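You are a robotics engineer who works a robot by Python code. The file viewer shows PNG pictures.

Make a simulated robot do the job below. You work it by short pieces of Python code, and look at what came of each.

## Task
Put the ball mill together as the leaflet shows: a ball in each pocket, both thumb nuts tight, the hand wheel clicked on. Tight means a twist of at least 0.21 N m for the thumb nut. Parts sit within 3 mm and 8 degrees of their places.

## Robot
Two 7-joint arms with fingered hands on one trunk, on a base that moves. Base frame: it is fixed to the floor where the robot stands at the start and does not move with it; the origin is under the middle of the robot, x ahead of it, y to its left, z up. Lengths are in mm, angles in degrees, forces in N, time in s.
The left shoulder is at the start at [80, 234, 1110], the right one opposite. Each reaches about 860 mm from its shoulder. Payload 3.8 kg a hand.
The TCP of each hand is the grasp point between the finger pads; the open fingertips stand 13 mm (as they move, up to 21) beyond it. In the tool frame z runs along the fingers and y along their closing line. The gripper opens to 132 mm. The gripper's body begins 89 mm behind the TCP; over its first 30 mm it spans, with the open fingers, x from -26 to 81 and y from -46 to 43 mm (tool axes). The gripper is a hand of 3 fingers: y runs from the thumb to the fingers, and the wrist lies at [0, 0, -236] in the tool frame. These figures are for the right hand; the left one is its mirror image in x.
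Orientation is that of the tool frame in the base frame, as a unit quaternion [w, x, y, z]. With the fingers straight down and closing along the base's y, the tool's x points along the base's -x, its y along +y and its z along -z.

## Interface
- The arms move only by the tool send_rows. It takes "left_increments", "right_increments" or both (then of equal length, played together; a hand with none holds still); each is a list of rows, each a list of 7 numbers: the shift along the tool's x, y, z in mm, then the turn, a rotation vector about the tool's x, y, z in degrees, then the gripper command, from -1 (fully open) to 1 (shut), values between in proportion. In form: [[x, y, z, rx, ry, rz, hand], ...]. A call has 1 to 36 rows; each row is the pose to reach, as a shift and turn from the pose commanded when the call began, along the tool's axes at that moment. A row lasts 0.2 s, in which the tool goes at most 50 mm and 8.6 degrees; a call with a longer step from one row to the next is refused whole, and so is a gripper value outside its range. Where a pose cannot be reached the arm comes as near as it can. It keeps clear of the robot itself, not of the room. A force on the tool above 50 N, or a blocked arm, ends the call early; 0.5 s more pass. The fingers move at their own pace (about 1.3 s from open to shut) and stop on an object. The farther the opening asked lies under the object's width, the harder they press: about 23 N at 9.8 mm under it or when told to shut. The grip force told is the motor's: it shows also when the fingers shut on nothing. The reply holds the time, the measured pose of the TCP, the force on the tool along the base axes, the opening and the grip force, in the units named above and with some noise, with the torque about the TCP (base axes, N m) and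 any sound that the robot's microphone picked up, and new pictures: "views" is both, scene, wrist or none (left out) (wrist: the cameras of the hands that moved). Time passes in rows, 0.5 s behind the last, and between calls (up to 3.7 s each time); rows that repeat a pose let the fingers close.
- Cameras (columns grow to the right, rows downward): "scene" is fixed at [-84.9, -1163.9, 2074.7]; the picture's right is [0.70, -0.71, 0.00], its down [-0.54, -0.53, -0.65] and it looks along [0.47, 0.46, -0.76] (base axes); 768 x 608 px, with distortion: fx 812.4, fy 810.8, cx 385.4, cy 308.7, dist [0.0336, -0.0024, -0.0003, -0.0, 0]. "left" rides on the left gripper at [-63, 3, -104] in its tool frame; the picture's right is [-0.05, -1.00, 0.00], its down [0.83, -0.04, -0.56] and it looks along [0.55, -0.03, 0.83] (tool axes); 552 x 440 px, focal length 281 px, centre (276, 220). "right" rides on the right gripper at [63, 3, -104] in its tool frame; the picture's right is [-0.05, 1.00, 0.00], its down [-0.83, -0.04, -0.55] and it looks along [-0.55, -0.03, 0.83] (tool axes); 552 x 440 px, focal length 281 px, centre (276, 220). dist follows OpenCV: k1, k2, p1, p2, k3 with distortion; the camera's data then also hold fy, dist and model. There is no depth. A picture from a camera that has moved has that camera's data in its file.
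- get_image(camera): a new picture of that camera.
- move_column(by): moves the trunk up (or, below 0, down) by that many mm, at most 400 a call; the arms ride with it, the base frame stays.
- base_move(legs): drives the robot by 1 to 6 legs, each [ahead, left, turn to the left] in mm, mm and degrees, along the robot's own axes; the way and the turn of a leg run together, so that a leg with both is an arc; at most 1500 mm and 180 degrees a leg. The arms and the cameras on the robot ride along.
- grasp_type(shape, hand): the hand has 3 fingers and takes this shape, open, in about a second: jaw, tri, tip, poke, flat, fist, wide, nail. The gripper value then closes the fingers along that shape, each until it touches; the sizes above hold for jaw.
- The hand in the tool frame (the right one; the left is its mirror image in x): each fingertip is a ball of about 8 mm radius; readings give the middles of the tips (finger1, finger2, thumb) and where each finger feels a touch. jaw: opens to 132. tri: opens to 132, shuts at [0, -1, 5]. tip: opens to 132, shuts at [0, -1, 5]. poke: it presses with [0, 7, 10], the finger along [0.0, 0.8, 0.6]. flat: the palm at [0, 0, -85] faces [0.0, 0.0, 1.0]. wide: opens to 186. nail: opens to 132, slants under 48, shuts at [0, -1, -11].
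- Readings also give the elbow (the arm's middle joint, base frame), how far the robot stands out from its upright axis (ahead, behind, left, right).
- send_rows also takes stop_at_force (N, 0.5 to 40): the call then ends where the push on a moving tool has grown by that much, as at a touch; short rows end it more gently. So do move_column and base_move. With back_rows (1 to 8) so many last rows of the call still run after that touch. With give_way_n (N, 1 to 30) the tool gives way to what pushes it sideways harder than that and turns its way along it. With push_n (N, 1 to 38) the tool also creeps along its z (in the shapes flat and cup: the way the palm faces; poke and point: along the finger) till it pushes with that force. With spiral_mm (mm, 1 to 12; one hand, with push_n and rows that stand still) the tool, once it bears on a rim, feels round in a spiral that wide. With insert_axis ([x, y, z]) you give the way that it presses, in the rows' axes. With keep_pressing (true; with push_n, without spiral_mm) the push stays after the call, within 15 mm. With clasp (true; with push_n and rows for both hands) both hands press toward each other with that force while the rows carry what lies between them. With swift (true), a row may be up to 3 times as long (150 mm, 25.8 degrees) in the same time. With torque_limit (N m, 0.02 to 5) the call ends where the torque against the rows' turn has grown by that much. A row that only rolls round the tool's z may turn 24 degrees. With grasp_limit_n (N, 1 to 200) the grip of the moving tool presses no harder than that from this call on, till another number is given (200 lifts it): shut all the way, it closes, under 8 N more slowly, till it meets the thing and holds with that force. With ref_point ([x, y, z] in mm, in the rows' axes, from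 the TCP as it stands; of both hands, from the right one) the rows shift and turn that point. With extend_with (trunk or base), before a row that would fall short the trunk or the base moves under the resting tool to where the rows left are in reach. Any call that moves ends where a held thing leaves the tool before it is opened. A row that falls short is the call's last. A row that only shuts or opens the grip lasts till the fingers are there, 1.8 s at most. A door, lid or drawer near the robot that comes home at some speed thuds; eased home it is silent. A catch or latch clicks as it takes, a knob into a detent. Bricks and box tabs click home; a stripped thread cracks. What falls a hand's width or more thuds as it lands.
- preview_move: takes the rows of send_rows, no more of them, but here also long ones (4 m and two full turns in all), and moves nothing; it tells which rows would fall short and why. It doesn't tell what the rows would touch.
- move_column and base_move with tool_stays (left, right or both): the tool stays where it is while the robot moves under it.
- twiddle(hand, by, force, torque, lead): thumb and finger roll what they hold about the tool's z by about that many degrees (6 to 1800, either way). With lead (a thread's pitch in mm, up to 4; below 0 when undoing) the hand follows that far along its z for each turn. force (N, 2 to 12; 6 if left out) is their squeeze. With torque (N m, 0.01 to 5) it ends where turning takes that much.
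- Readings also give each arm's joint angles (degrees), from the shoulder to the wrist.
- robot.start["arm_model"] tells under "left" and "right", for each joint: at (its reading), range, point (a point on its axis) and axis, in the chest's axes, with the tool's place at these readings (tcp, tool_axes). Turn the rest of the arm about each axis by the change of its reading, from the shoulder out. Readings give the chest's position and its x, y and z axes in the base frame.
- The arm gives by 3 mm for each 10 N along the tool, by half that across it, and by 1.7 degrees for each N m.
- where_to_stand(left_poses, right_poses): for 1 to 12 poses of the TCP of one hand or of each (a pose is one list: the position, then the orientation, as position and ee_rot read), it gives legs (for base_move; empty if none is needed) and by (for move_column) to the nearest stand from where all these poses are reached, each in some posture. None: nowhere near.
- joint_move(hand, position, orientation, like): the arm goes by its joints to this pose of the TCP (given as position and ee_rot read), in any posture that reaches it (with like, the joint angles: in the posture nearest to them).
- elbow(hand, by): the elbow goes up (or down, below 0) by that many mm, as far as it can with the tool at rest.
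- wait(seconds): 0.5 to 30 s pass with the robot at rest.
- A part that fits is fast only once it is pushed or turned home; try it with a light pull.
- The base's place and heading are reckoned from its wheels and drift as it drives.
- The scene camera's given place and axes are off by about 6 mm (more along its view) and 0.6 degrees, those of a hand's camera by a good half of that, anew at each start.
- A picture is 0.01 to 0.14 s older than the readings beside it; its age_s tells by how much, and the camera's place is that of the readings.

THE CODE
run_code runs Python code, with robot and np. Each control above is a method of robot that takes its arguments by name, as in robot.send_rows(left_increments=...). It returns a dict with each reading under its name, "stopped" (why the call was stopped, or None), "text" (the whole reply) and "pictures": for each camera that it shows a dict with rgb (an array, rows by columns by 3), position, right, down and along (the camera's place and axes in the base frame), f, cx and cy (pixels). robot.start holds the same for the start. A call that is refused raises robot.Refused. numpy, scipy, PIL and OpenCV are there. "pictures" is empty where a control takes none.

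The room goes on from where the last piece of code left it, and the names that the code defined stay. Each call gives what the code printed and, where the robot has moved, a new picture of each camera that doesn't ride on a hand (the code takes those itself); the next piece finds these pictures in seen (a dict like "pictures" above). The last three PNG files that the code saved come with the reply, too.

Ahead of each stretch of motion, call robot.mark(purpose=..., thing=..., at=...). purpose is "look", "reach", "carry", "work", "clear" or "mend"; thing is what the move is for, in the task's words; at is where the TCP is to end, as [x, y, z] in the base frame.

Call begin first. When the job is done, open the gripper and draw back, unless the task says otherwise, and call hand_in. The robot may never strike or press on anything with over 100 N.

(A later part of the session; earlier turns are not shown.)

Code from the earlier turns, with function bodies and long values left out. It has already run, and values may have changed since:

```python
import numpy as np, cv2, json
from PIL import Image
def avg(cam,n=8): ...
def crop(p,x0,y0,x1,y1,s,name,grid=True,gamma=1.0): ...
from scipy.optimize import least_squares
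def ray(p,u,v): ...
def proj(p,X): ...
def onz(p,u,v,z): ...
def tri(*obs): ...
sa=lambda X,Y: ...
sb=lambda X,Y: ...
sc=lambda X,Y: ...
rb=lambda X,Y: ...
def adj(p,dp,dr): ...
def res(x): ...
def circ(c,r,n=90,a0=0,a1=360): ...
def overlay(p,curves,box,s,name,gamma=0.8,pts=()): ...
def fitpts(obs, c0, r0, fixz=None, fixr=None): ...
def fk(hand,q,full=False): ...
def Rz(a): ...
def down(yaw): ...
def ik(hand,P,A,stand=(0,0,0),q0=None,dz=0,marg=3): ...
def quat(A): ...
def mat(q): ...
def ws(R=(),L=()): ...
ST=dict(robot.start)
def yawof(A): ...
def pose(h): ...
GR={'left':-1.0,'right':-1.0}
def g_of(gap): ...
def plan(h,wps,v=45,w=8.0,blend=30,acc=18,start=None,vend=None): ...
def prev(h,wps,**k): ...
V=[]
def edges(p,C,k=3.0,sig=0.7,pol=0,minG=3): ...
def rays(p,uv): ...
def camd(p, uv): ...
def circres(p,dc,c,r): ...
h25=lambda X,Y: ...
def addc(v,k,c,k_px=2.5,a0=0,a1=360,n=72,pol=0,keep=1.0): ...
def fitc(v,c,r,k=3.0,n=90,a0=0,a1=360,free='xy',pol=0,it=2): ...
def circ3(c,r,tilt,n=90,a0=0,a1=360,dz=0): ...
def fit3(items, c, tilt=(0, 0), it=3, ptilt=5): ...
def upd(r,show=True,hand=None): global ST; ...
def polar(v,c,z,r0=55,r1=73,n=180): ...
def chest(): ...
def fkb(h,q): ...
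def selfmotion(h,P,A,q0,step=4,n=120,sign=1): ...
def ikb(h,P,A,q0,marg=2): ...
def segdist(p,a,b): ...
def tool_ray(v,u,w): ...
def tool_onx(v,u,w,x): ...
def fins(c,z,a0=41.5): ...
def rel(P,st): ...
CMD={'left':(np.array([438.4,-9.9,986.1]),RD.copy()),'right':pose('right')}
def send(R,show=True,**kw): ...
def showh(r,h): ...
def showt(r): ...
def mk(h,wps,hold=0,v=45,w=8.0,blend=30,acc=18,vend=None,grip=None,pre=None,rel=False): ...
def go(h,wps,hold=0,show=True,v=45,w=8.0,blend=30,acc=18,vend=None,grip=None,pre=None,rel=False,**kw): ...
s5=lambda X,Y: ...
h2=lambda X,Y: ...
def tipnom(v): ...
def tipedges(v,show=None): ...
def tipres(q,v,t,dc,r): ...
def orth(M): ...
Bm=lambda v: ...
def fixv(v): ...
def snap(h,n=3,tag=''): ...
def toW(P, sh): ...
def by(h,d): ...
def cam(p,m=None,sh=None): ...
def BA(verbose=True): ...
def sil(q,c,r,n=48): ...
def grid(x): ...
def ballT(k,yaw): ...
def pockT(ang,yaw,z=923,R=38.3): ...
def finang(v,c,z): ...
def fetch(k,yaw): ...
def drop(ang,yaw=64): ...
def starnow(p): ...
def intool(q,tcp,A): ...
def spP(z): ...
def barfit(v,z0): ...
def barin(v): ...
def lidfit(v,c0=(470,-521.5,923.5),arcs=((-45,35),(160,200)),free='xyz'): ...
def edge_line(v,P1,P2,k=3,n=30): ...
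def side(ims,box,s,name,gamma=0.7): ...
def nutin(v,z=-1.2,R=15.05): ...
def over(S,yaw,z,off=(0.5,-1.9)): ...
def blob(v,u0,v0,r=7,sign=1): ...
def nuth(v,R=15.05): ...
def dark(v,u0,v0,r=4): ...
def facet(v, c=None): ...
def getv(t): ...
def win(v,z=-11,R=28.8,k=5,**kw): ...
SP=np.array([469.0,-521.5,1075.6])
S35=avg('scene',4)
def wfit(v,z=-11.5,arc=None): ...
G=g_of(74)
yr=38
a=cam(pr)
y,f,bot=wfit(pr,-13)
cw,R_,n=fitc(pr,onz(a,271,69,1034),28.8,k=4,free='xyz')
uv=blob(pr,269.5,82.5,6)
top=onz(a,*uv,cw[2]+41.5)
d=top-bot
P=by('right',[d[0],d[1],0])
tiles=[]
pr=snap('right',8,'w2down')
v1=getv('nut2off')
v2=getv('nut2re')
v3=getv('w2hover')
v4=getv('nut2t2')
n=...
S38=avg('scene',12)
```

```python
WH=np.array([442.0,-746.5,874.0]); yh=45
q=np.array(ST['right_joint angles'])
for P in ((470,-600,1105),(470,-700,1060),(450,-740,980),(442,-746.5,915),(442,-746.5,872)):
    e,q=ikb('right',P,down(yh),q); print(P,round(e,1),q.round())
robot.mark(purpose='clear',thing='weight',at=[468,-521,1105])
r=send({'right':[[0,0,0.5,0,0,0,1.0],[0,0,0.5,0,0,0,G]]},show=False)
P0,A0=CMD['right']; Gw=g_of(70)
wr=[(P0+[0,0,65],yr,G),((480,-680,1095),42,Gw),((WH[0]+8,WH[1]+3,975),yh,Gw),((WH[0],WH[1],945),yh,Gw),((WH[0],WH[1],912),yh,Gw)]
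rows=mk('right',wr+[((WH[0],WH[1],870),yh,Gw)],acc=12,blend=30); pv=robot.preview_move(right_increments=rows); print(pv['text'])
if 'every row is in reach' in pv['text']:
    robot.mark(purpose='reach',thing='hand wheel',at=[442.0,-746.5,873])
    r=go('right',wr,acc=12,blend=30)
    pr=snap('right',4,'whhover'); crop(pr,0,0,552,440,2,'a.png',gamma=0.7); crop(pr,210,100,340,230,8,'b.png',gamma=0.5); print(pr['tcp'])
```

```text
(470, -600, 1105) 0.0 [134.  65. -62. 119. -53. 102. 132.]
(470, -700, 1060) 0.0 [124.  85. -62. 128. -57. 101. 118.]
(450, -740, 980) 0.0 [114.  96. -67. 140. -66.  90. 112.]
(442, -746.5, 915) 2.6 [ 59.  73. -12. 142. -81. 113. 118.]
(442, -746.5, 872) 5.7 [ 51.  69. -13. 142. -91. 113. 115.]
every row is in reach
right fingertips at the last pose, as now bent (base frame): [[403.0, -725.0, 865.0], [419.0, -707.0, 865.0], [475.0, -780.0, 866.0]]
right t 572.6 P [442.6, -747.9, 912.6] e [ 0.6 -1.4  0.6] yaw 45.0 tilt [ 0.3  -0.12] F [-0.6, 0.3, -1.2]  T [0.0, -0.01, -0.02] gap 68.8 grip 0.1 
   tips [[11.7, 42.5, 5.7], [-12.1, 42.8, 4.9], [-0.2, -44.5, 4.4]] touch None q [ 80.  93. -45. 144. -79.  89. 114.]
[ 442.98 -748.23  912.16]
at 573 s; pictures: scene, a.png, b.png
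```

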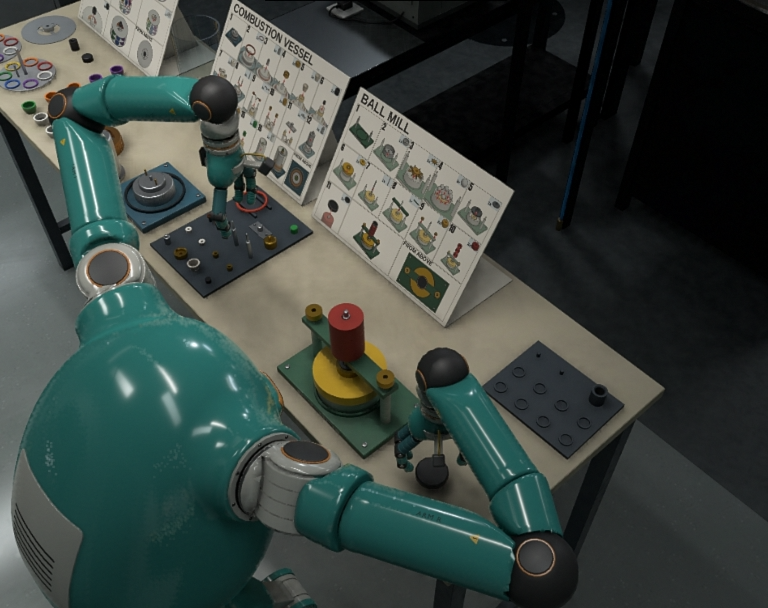

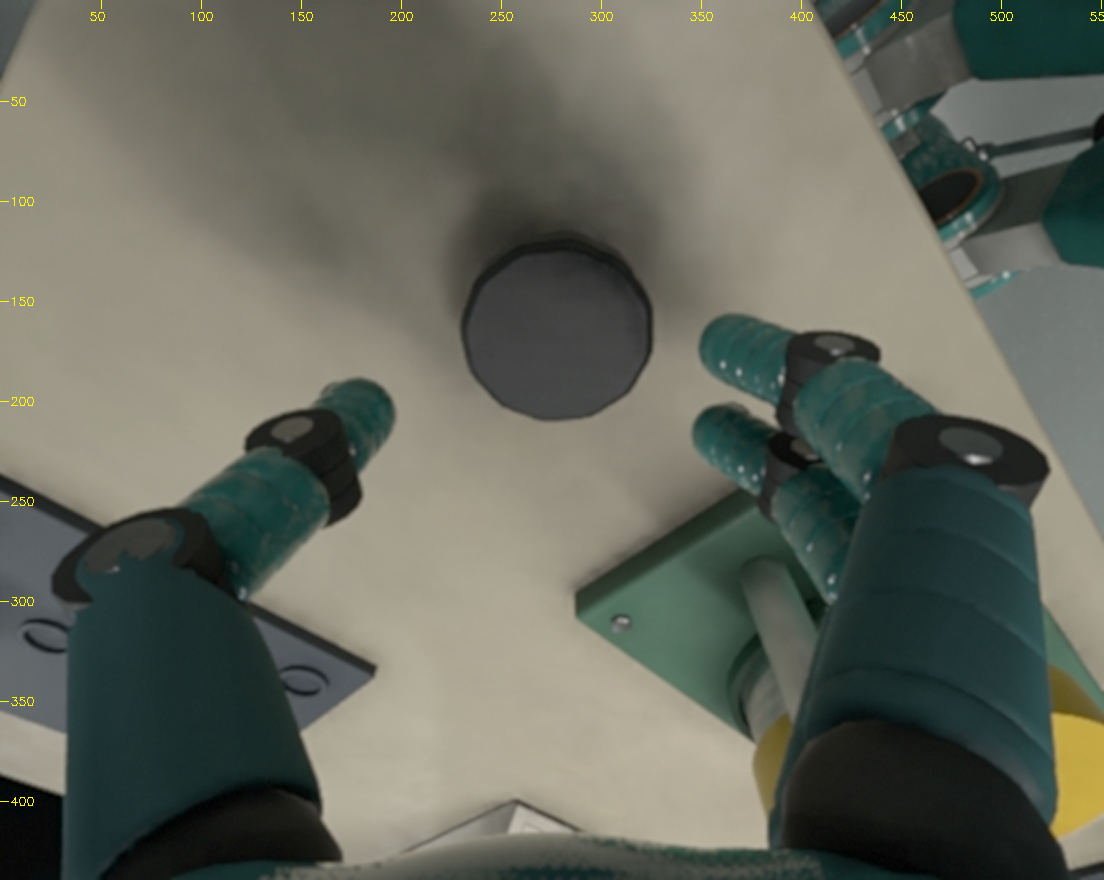

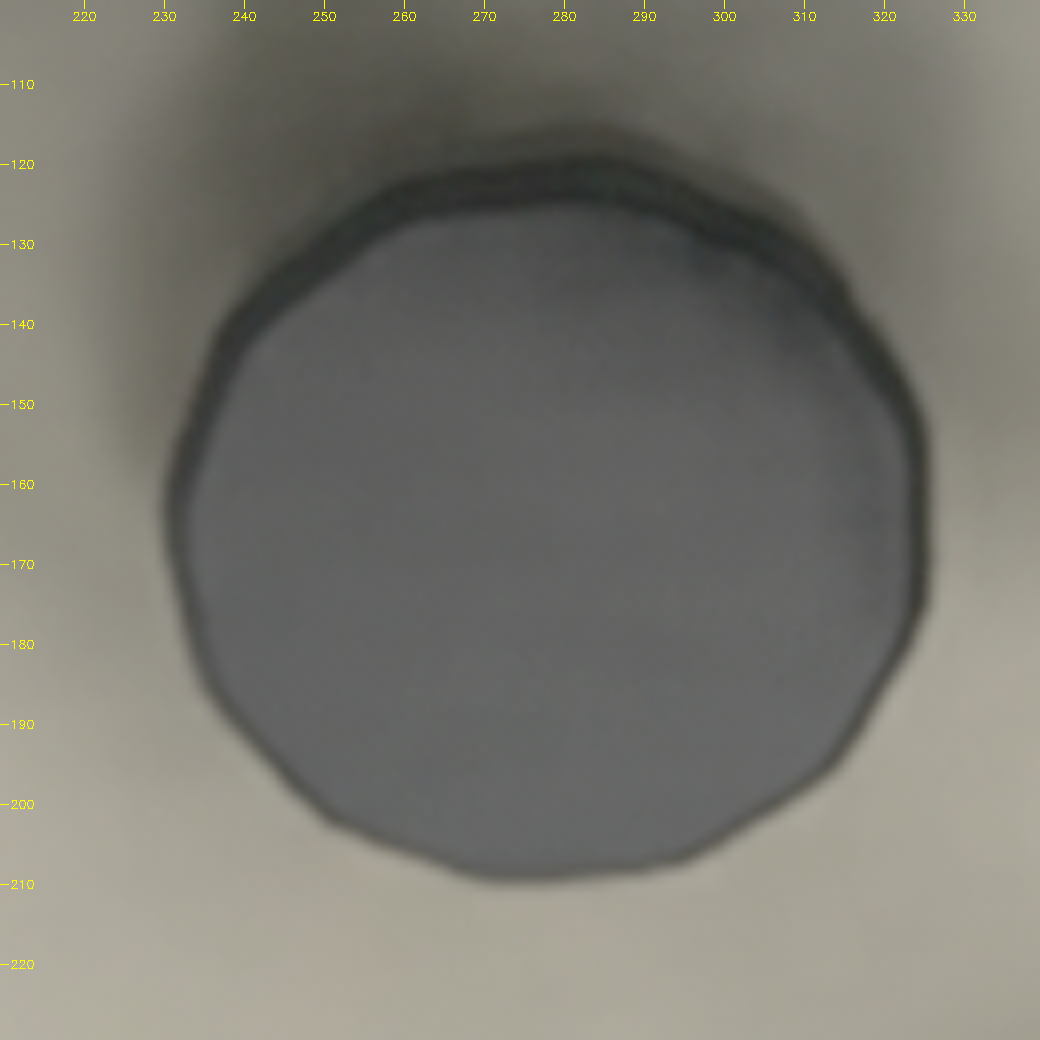

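```python
def poly(c,R,ph,n=8,N=13):
    t=np.radians(ph+360/N*np.arange(N+1)); Vx=np.stack([c[0]+R*np.cos(t),c[1]+R*np.sin(t),np.full(N+1,c[2])],-1)
    return np.concatenate([np.linspace(Vx[i],Vx[i+1],n,endpoint=False) for i in range(N)])
def polyres(X,c,R,ph,N=13):
    d=X[:,:2]-c[:2]; th=(np.degrees(np.arctan2(d[:,1],d[:,0]))-ph)%(360/N)-180/N
    return np.hypot(*d.T)*np.cos(np.radians(th))-R*np.cos(np.pi/N)
a=cam(pr)
# top-face vertices read in this view
tv=[(259.5,127),(285,124.5),(308,133.5),(322,152.5),(323,175),(313,194),(293.5,206),(270,208),(250.5,200.5),(236.5,184),(233,163.5),(241,141.5)]
for z in (870,873,876):
    X=np.array([onz(a,u+.5,v+.5,z) for u,v in tv]); f=least_squares(lambda y:np.hypot(*(X[:,:2]-y[:2]).T)-y[2],[442,-746,26]); print(z,f.x,np.round(np.degrees(np.arctan2(*(X[:,:2]-f.x[:2]).T[::-1]))))
    w=np.linalg.norm(onz(a,230.3,165,z-1.5)-onz(a,326.3,165,z-1.5)); print('  width',w)
s=cam(S38); print('scene width',np.linalg.norm(onz(s,415.4,472,872)-onz(s,448.8,472,872)))
q3=cam(v3)
for z in (868,870,872,874,876):
    print(z,[onz(q3,u+.5,v+.5,z)[:2].round(1) for u,v in ((531,29),(526.5,63),(535.5,83.5))],[onz(a,u+.5,v+.5,z)[:2].round(1) for u,v in ((233,163.5),(236.5,184),(250.5,200.5),(270,208))])
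```

```text
870 [ 441.56 -745.55   26.1 ] [-115. -145. -175.  155.  125.   96.   64.   31.    2.  -28.  -57.  -87.]
  width 54.95251351974128
873 [ 440.61 -746.46   25.58] [-115. -145. -175.  155.  125.   96.   64.   31.    2.  -28.  -57.  -87.]
  width 53.861246038007614
876 [ 439.66 -747.38   25.06] [-115. -145. -175.  155.  125.   96.   64.   31.    2.  -28.  -57.  -87.]
  width 52.76997855627386
scene width 55.40205038832244
868 [array([ 453.2, -764.7]), array([ 462.2, -753.4]), array([ 465. , -740.9])] [array([ 456.6, -766.9]), array([ 465.6, -757.4]), array([ 468.8, -744. ]), array([ 464.8, -731.4])]
870 [array([ 454.1, -766. ]), array([ 462.9, -754.8]), array([ 465.7, -742.5])] [array([ 455.8, -767.2]), array([ 464.7, -757.9]), array([ 467.8, -744.6]), array([ 463.8, -732.2])]
872 [array([ 454.9, -767.3]), array([ 463.7, -756.3]), array([ 466.4, -744.1])] [array([ 455. , -767.5]), array([ 463.7, -758.3]), array([ 466.8, -745.2]), array([ 462.9, -733. ])]
874 [array([ 455.8, -768.6]), array([ 464.4, -757.7]), array([ 467.1, -745.7])] [array([ 454.2, -767.9]), array([ 462.8, -758.8]), array([ 465.8, -745.9]), array([ 462. , -733.8])]
876 [array([ 456.6, -769.9]), array([ 465.2, -759.2]), array([ 467.8, -747.3])] [array([ 453.3, -768.2]), array([ 461.8, -759.2]), array([ 464.9, -746.5]), array([ 461. , -734.5])]
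at 573 s; pictures: none, as the robot has not moved
```

```python
cc=np.array([441.6,-745.2,872.])
for dz in (0,1.5,2,6,7,8,9,10):
    R=25.8 if dz==0 else 27.5
    print(dz,proj(q3,cc+[R*np.cos(np.radians(-28)),R*np.sin(np.radians(-28)),-dz]).round(1))
WG=CMD['right'][0]+np.array([440.9,-746.2,872.2])-pr['tcp']; print(WG)
rows=mk('right',[((WG[0],WG[1],900),yh,Gw),(WG,yh,Gw)],v=8,acc=4,blend=8); print(robot.preview_move(right_increments=rows)['text']); print(ST['chest position'],ST['right_elbow'])
```

```text
0 [524.3  63.6]
1.5 [518.1  65.3]
2 [517.3  65.3]
6 [511.3  64.5]
7 [509.9  64.3]
8 [508.4  64.2]
9 [507.  64.]
10 [505.6  63.8]
[ 439.92 -744.47  872.04]
every row is in reach
right fingertips at the last pose, as now bent (base frame): [[402.0, -724.0, 867.0], [419.0, -707.0, 867.0], [472.0, -777.0, 868.0]]
[172.3, -473.6, 1104.1] [310.2, -1013.9, 1148.8]
at 573 s; pictures: scene
```

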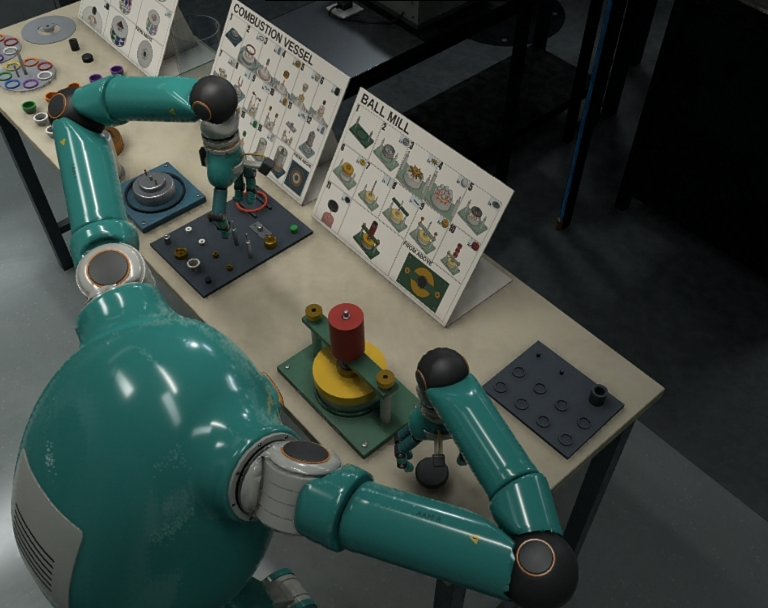

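```python
WG[2]-=1.2
r=go('right',[((WG[0],WG[1],900),yh,Gw),(WG,yh,Gw)],v=8,acc=4,blend=8)
pr=snap('right',4,'whlow'); a=cam(pr); print(pr['tcp'])
def whfit(v,c0,ph=2.0,R=25.8,k=3,tilt=False):
    q=cam(v); y=np.r_[c0,ph]
    for it in range(3):
        C=poly(y[:3],R,y[3],8,12); e=np.array(edges(q,C,k if it==0 else 1.5)); D=np.array([ray(q,*p)[1] for p in e]); o=q['position']
        f=least_squares(lambda y:polyres(o+D*((y[2]-o[2])/D[:,2])[:,None],y[:3],R,y[3],12),y,loss='cauchy',f_scale=0.2); y=f.x
    return y,(np.abs(f.fun)<0.3).mean()
ph_=getv('whhover'); print(whfit(ph_,[440.9,-746.2,872]))
crop(pr,180,120,370,290,6,'a.png',gamma=0.5)
```

```text
right t 574.3 P [440.3, -745.0, 870.6] e [ 0.4 -0.5 -0.2] yaw 45.0 tilt [ 0.19 -0.17] F [-0.5, 0.1, 0.0]  T [-0.01, -0.04, 0.01] gap 68.9 grip 0.0 
   tips [[11.7, 42.5, 5.7], [-12.1, 42.8, 4.9], [-0.2, -44.5, 4.4]] touch None q [ 50.  67. -12. 144. -92. 115. 116.]
[ 440.19 -744.62  872.41]
(array([ 440.39, -746.56,  876.  ,    2.94]), np.float64(0.7341772151898734))
at 574 s; pictures: scene, a.png
```

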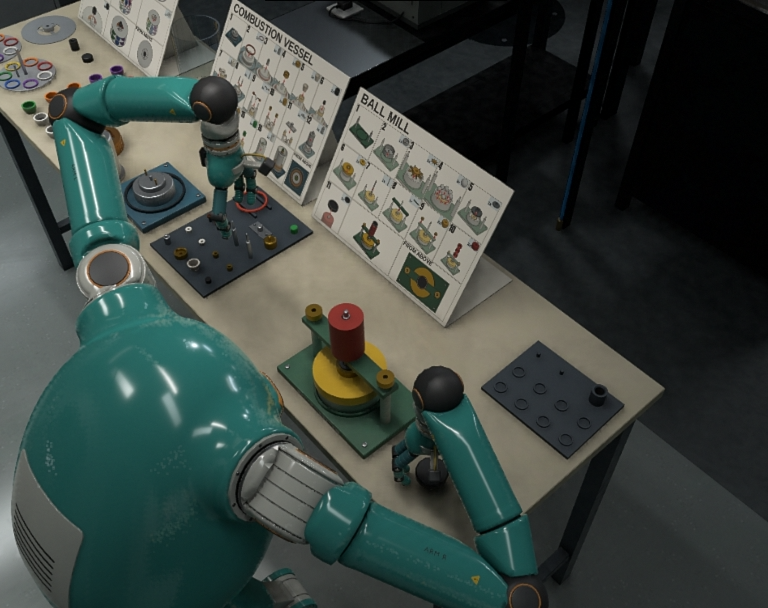

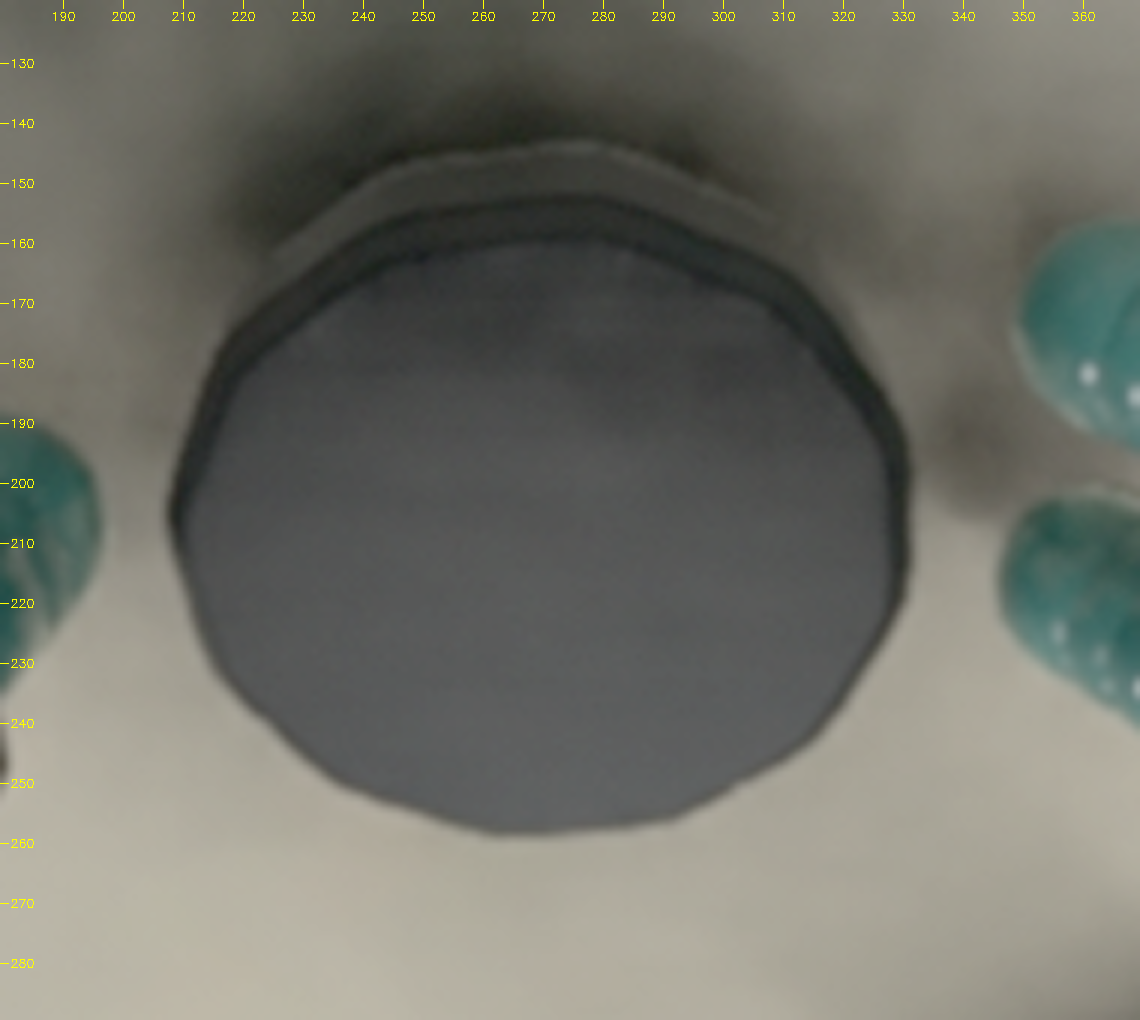

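```python
tl=[(246,162.5),(279,159.5),(308.5,171),(326.5,194),(327.5,219),(315,241.5),(291.5,255.5),(263,258),(235,249),(215.5,230.5),(211.5,206),(221,181.5)]
ah=cam(ph_)
for zt in (-5,-3,-1,1,3):
    X=np.array([onz(a,u+.5,v+.5,pr['tcp'][2]-zt) for u,v in tl]); f=least_squares(lambda y:np.hypot(*(X[:,:2]-y[:2]).T)-y[2],[442,-746,26]); ct=pr['A'].T@(np.r_[f.x[:2],X[0,2]]-pr['tcp'])
    zh=ph_['tcp'][2]-41.2-zt
    X=np.array([onz(ah,u+.5,v+.5,zh) for u,v in tv]); g_=least_squares(lambda y:np.hypot(*(X[:,:2]-y[:2]).T)-y[2],[442,-746,26]); chv=g_.x[:2]-ph_['tcp'][:2]-(WG[:2]-np.array([442,-746.5]))
    print(zt,'low R %.2f'%f.x[2],(f.x[:2]-pr['tcp'][:2]).round(2),'tool',ct.round(2),'| hover R %.2f'%g_.x[2],chv.round(2))
s=cam(S38); cW=np.array([443.9,-741.4,873])
overlay(s,[poly(cW,25.3,2,6,12),poly(cW-[0,0,1.7],27,2,6,12),poly(cW-[0,0,11],27,2,6,12)],(405,448,460,500),18,'c.png',gamma=0.5)
```

```text
-5 low R 25.45 [ 1.45 -0.34] tool [-0.79 -1.29 -4.99] | hover R 25.06 [-1.22 -1.16]
-3 low R 25.95 [2.43 0.5 ] tool [-2.07 -1.38 -2.99] | hover R 25.41 [-0.59 -0.55]
-1 low R 26.44 [3.41 1.33] tool [-3.35 -1.48 -0.99] | hover R 25.76 [0.04 0.06]
1 low R 26.94 [4.39 2.17] tool [-4.63 -1.57  1.02] | hover R 26.11 [0.67 0.67]
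3 low R 27.44 [5.37 3.  ] tool [-5.91 -1.66  3.02] | hover R 26.46 [1.3  1.28]
at 574 s; pictures: c.png
```

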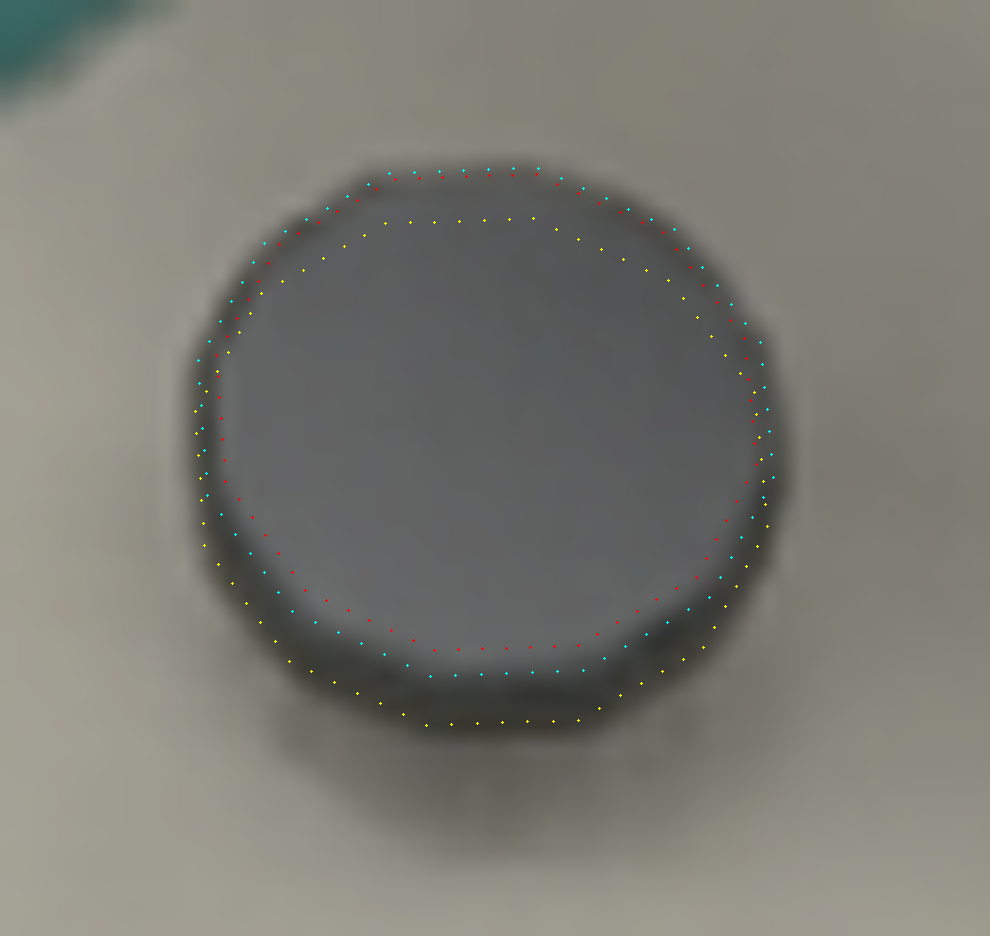

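```python
d=[-2.0,-0.6,-1.5]
r=send({'right':[d+[0,0,0,Gw],d+[0,0,0,1.0],d+[0,0,0,1.0]]})
pr=snap('right',4,'whgrip'); a=cam(pr); print(pr['tcp']); crop(pr,180,120,370,290,6,'a.png',gamma=0.5)
S39=avg('scene',4); crop(S39,385,425,475,505,10,'b.png',gamma=0.5)
```

```text
right t 575.9 P [444.3, -744.5, 872.3] e [ 2.5 -1.  -0. ] yaw 45.0 tilt [ 0.19 -0.17] F [0.5, -0.3, 0.0] [-0.14, 0.12, 0.27] T [-0.02, 0.02, 0.03] gap 48.0 grip 22.8 
   tips [[12.4, 33.6, 4.6], [-11.6, 32.3, 4.8], [-0.2, -32.1, 3.4]] touch [[11.1, 28.7, 5.1], [-9.6, 25.7, 4.8], [1.6, -25.5, 3.7]] q [ 52.  68. -13. 144. -91. 114. 116.]
[ 442.24 -745.12  872.49]
at 576 s; pictures: scene, a.png, b.png
```

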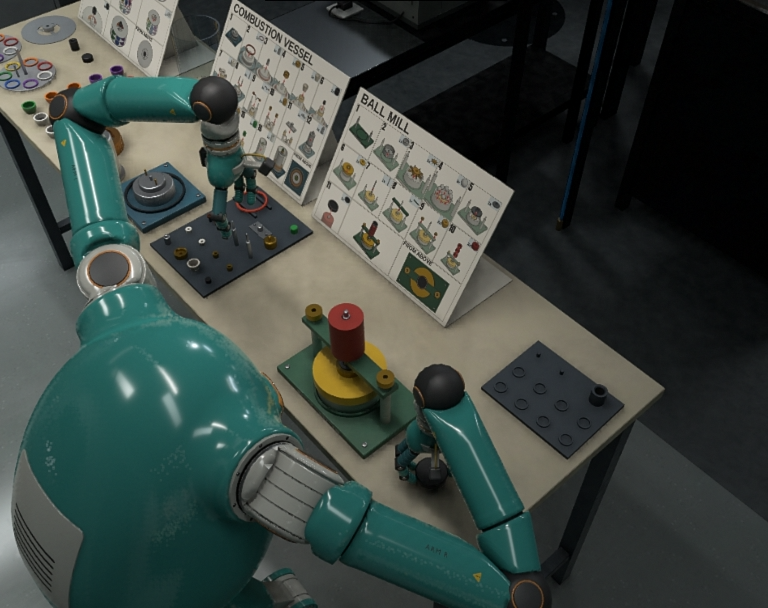

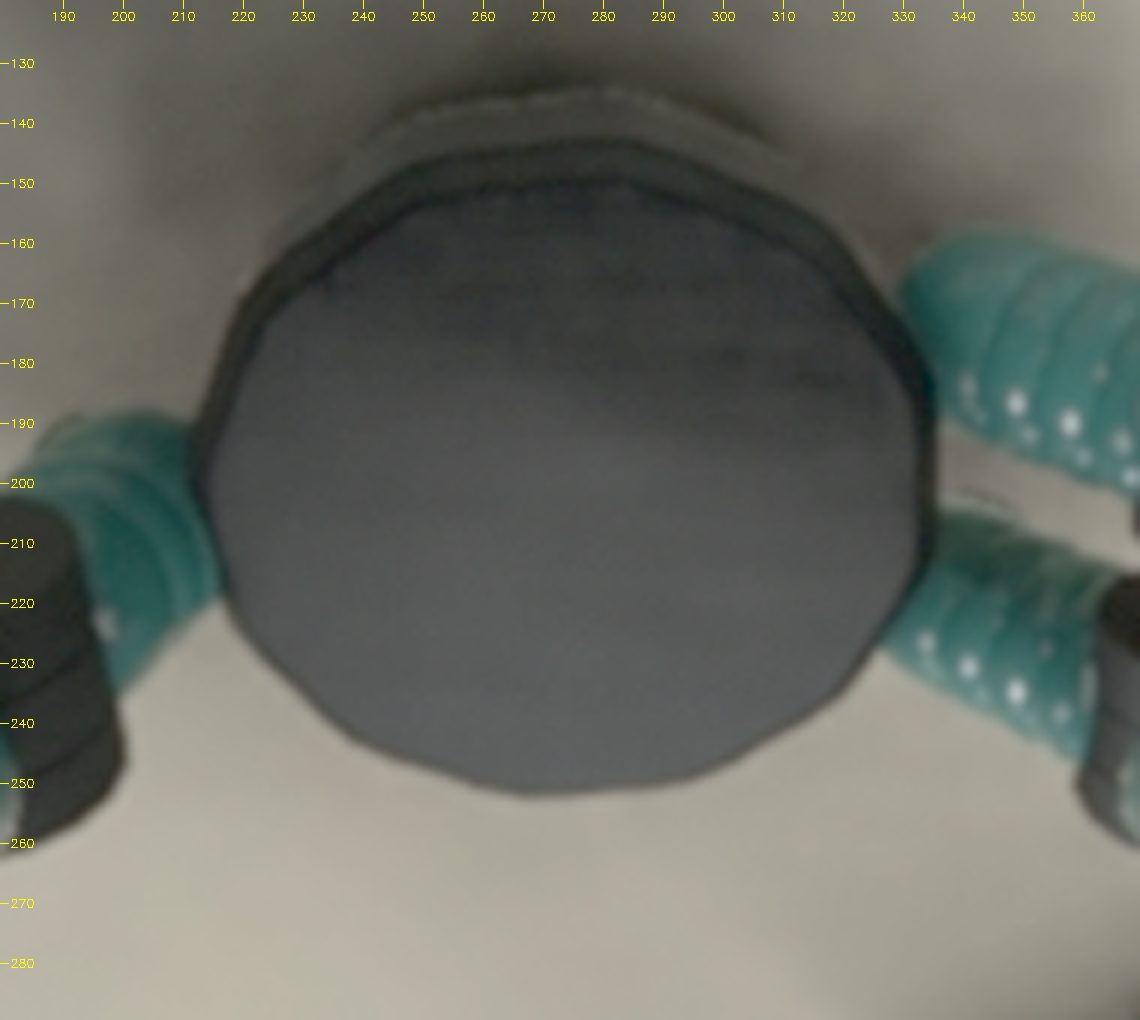

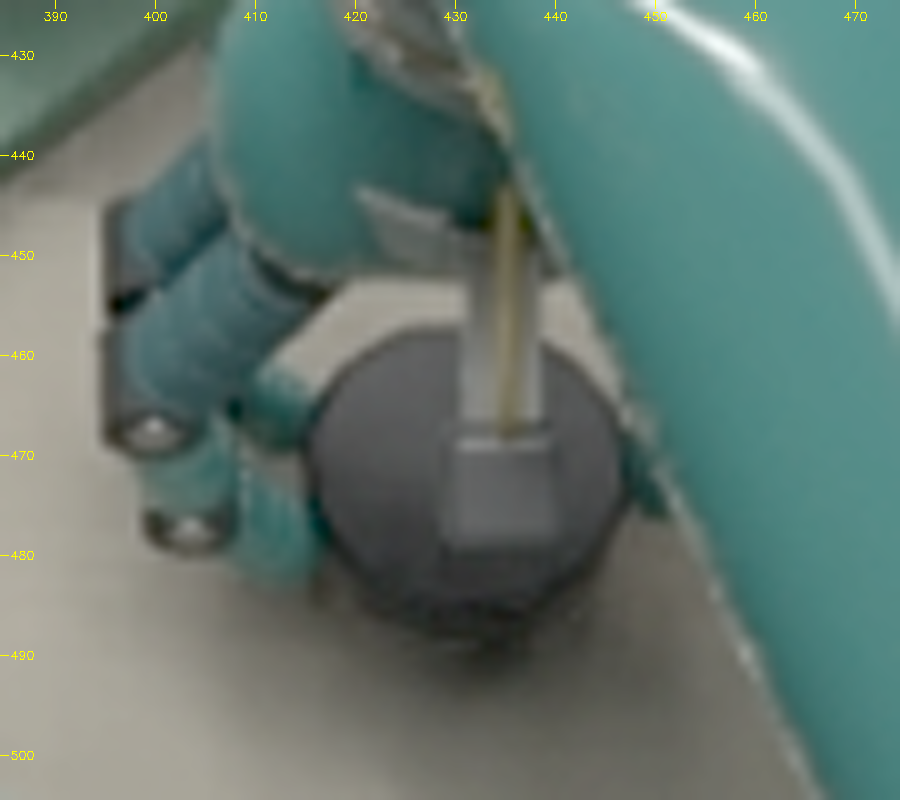

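```python
print(ST['time'],ST['right_position'],ST['right_touch'],ST['right_grasp_force'],CMD['right'][0],GR)
pr=snap('right',6,'whgrip'); a=cam(pr)
tg=[(251,153.5),(283.5,150),(313,162.5),(331.5,186),(332,212),(319,234),(295,249),(266.5,251.5),(238.5,242),(219,223.5),(214.5,198),(224.5,172.5)]
for zt in (-4,-3,-2,-1,0,1):
    X=np.array([onz(a,u+.5,v+.5,pr['tcp'][2]-zt) for u,v in tg]); f=least_squares(lambda y:np.hypot(*(X[:,:2]-y[:2]).T)-y[2],[442,-746,26]); ct=pr['A'].T@(np.r_[f.x[:2],X[0,2]]-pr['tcp'])
    print(zt,'R %.2f'%f.x[2],'tool',ct.round(2),np.abs(f.fun).max().round(2))
P0,A0=CMD['right']; Pv=np.r_[SP[:2],1116]-down(yr)[:,0]*46
wr=[(P0+[3,0,70],yh,1.0),((490,-715,1060),43,1.0),(Pv+[15,-80,8],yr,1.0),(Pv,yr,1.0)]
rows=mk('right',wr,v=34,acc=6,blend=50); print(len(rows),robot.preview_move(right_increments=rows)['text'])
```

```text
575.9 [444.3, -744.5, 872.3] [[11.1, 28.7, 5.1], [-9.6, 25.7, 4.8], [1.6, -25.5, 3.7]] 22.8 [ 441.76 -743.48  872.34] {'left': -0.121, 'right': 1.0}
-4 R 25.45 tool [ 2.44  0.57 -4.  ] 0.53
-3 R 25.70 tool [ 1.84  0.54 -3.  ] 0.54
-2 R 25.94 tool [ 1.24  0.52 -2.  ] 0.54
-1 R 26.19 tool [ 0.64  0.49 -1.  ] 0.55
0 R 26.44 tool [ 0.03  0.46 -0.  ] 0.55
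1 R 26.68 tool [-0.57  0.43  1.  ] 0.56
20 every row is in reach
right fingertips at the last pose, as now bent (base frame): [[475.0, -475.0, 1110.0], [495.0, -461.0, 1110.0], [525.0, -518.0, 1111.0]]
at 576 s; pictures: scene
```

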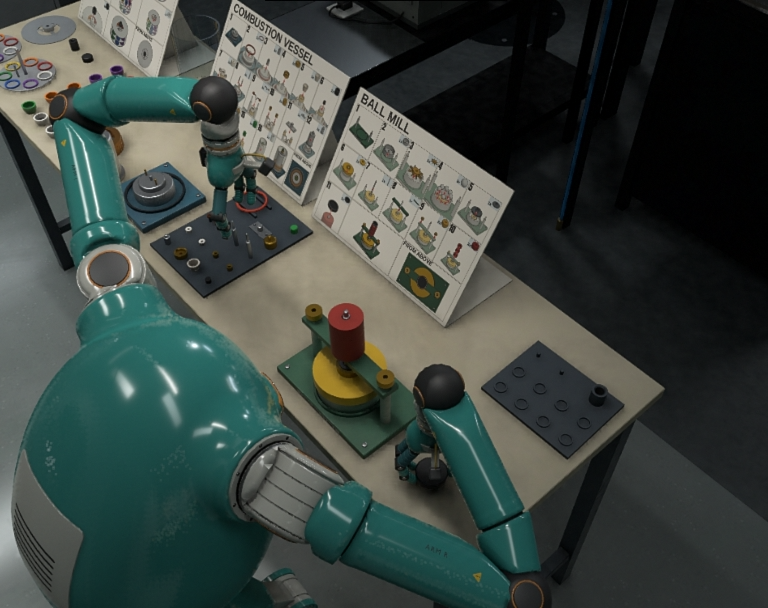

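```python
robot.mark(purpose='carry',thing='hand wheel',at=[468.5,-521,1088])
r=send({'right':rows})
pr=snap('right',6,'whnear'); print(pr['tcp']); crop(pr,0,0,552,440,2,'a.png',gamma=0.7); crop(pr,180,120,370,290,6,'b.png',gamma=0.5)
S40=avg('scene',8); crop(S40,305,245,395,345,10,'c.png',gamma=0.55)
```

```text
right t 580.3 P [504.6, -493.5, 1115.7] e [-0.6 -0.3 -0.3] yaw 37.9 tilt [ 0.18 -0.18] F [-0.5, 1.1, 0.1]  T [0.0, -0.02, -0.02] gap 47.9 grip 22.6 
   tips [[12.4, 33.6, 4.6], [-12.1, 31.4, 5.6], [-0.2, -32.1, 3.4]] touch [[11.4, 28.3, 4.8], [-10.0, 26.0, 5.1], [1.0, -26.1, 3.5]] q [140.  46. -68. 101. -58. 101. 141.]
[ 504.02 -492.69 1116.23]
at 580 s; pictures: scene, a.png, b.png, c.png
```

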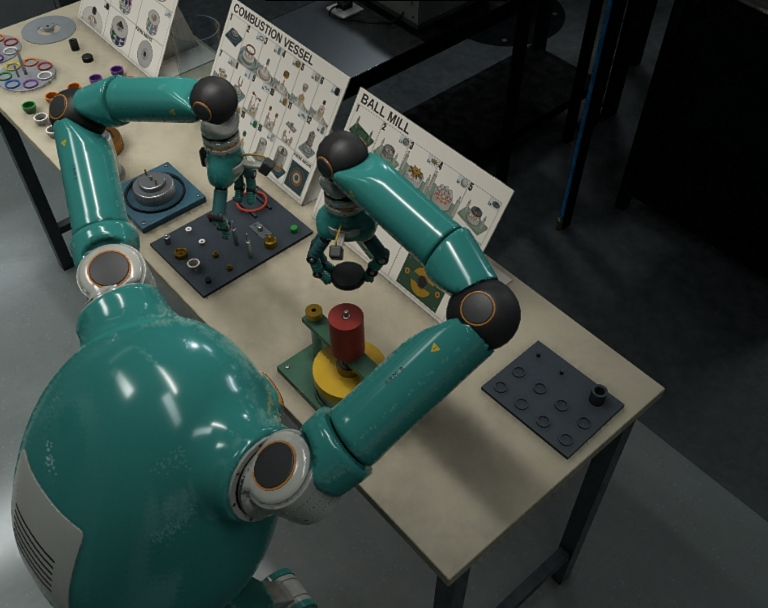

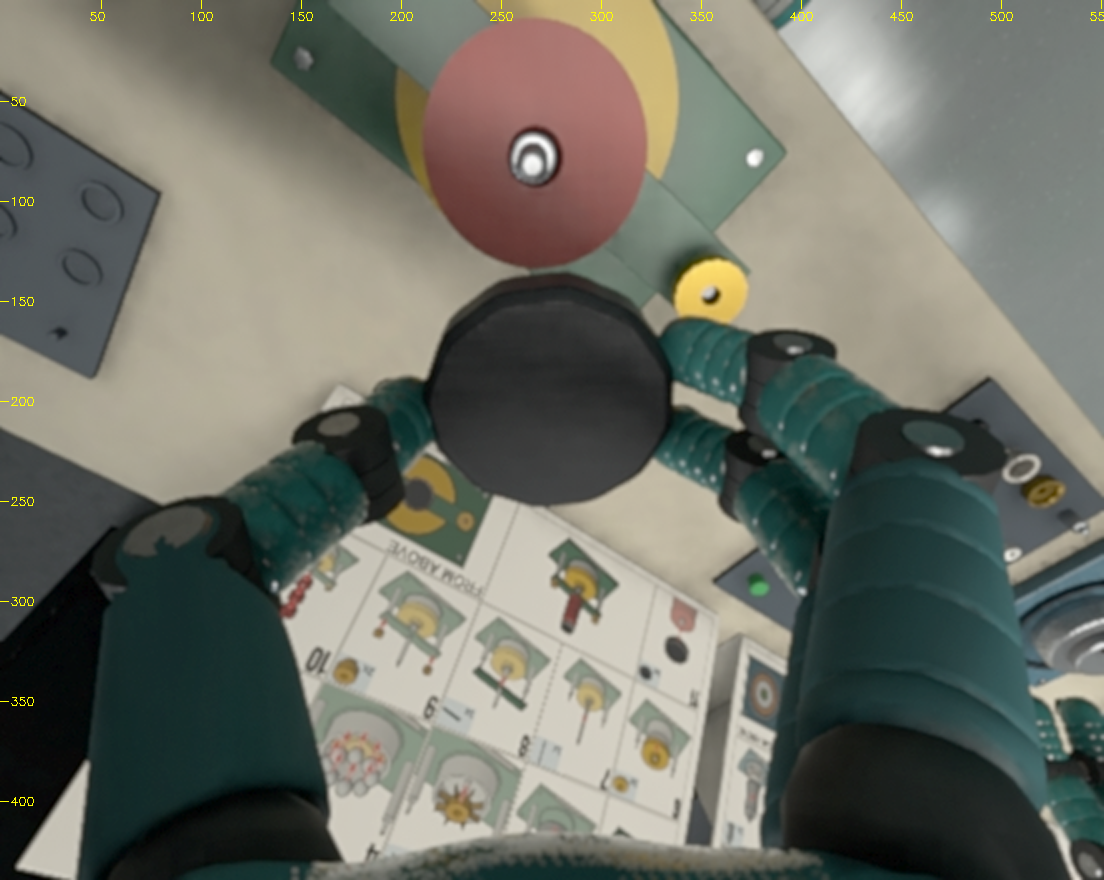

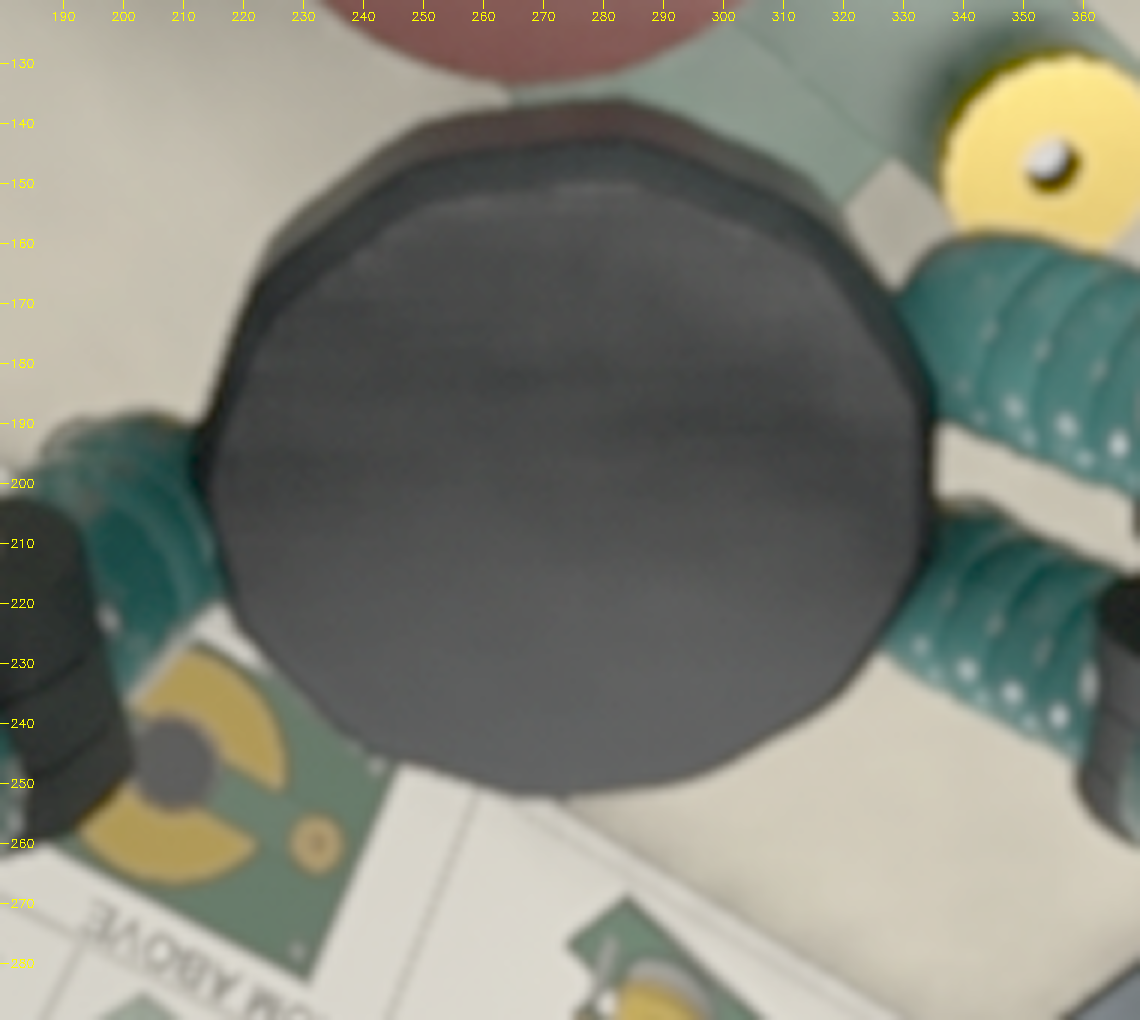

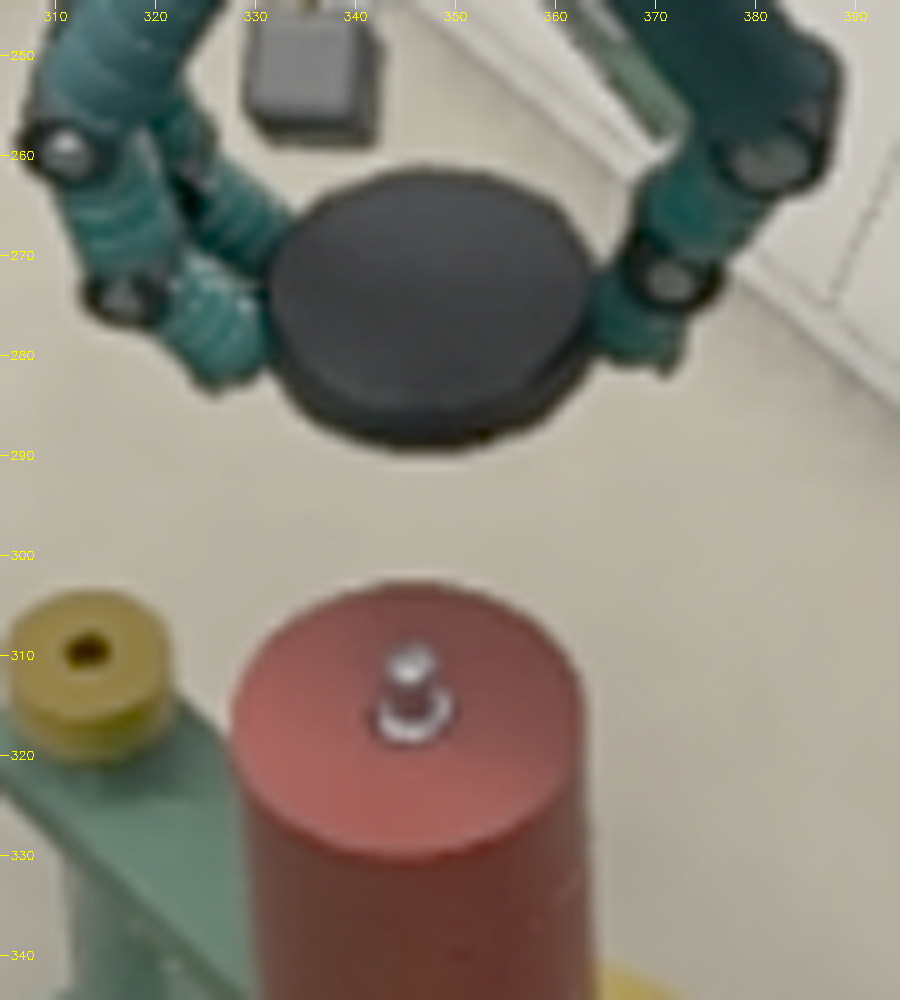

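```python
a=cam(pr)
cw,R_,n=fitc(pr,onz(a,267.5,78,1061.5),28.8,k=4,free='xyz'); print('third weight',cw,n)
uv=blob(pr,266,81.5,6); top=onz(a,*uv,cw[2]+14); print('top',uv,top)
hub=pr['tcp']+pr['A']@[1.0,0.5,22.5]; d=top-hub; print(d)
assert 40<np.hypot(*d[:2])<54 and d[2]<-10
P=by('right',[d[0],d[1],0])
r=go('right',[(P,yr,1.0),(P+[0,0,d[2]+7],yr,1.0)],v=20,acc=8,blend=6,vend=5,show=False)
r=go('right',[(np.r_[P[:2],1078],yr,1.0)],v=2.5,acc=2,stop_at_force=4)
pr=snap('right',4,'whon'); print(pr['tcp']); crop(pr,130,60,420,320,4,'a.png',gamma=0.6); S41=avg('scene',8); crop(S41,305,265,395,365,10,'b.png',gamma=0.55)
print([l for l in r['text'].split('\n') if 'sound' in l or 'click' in l])
```

```text
third weight [ 468.63 -520.96 1062.65] 86
top (np.float64(266.14125431530493), np.float64(82.38952819332566)) [ 468.84 -521.33 1076.65]
[-34.21 -28.38 -17.07]
right t 584.4 P [472.4, -520.7, 1087.5] e [0. 0. 0.] yaw 37.9 tilt [-0.03 -0.25] F [0.5, -0.7, -1.1]  T [0.02, 0.02, 0.01] gap 47.9 grip 22.9 
   tips [[12.4, 33.6, 4.6], [-12.1, 31.4, 5.6], [-0.2, -32.1, 3.4]] touch [[10.9, 27.9, 4.6], [-9.6, 25.6, 4.6], [0.8, -25.4, 4.5]] q [137.  51. -67. 114. -57.  97. 146.]
   TEXT: ['heard: snap', "stopped in row 10 (right hand): the force on the tool changed by as much as was asked; the commanded pose now lies on the row's line, as far along as the tool got"]
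[ 470.61 -519.64 1086.89]
[]
at 584 s; pictures: scene, a.png, b.png
```

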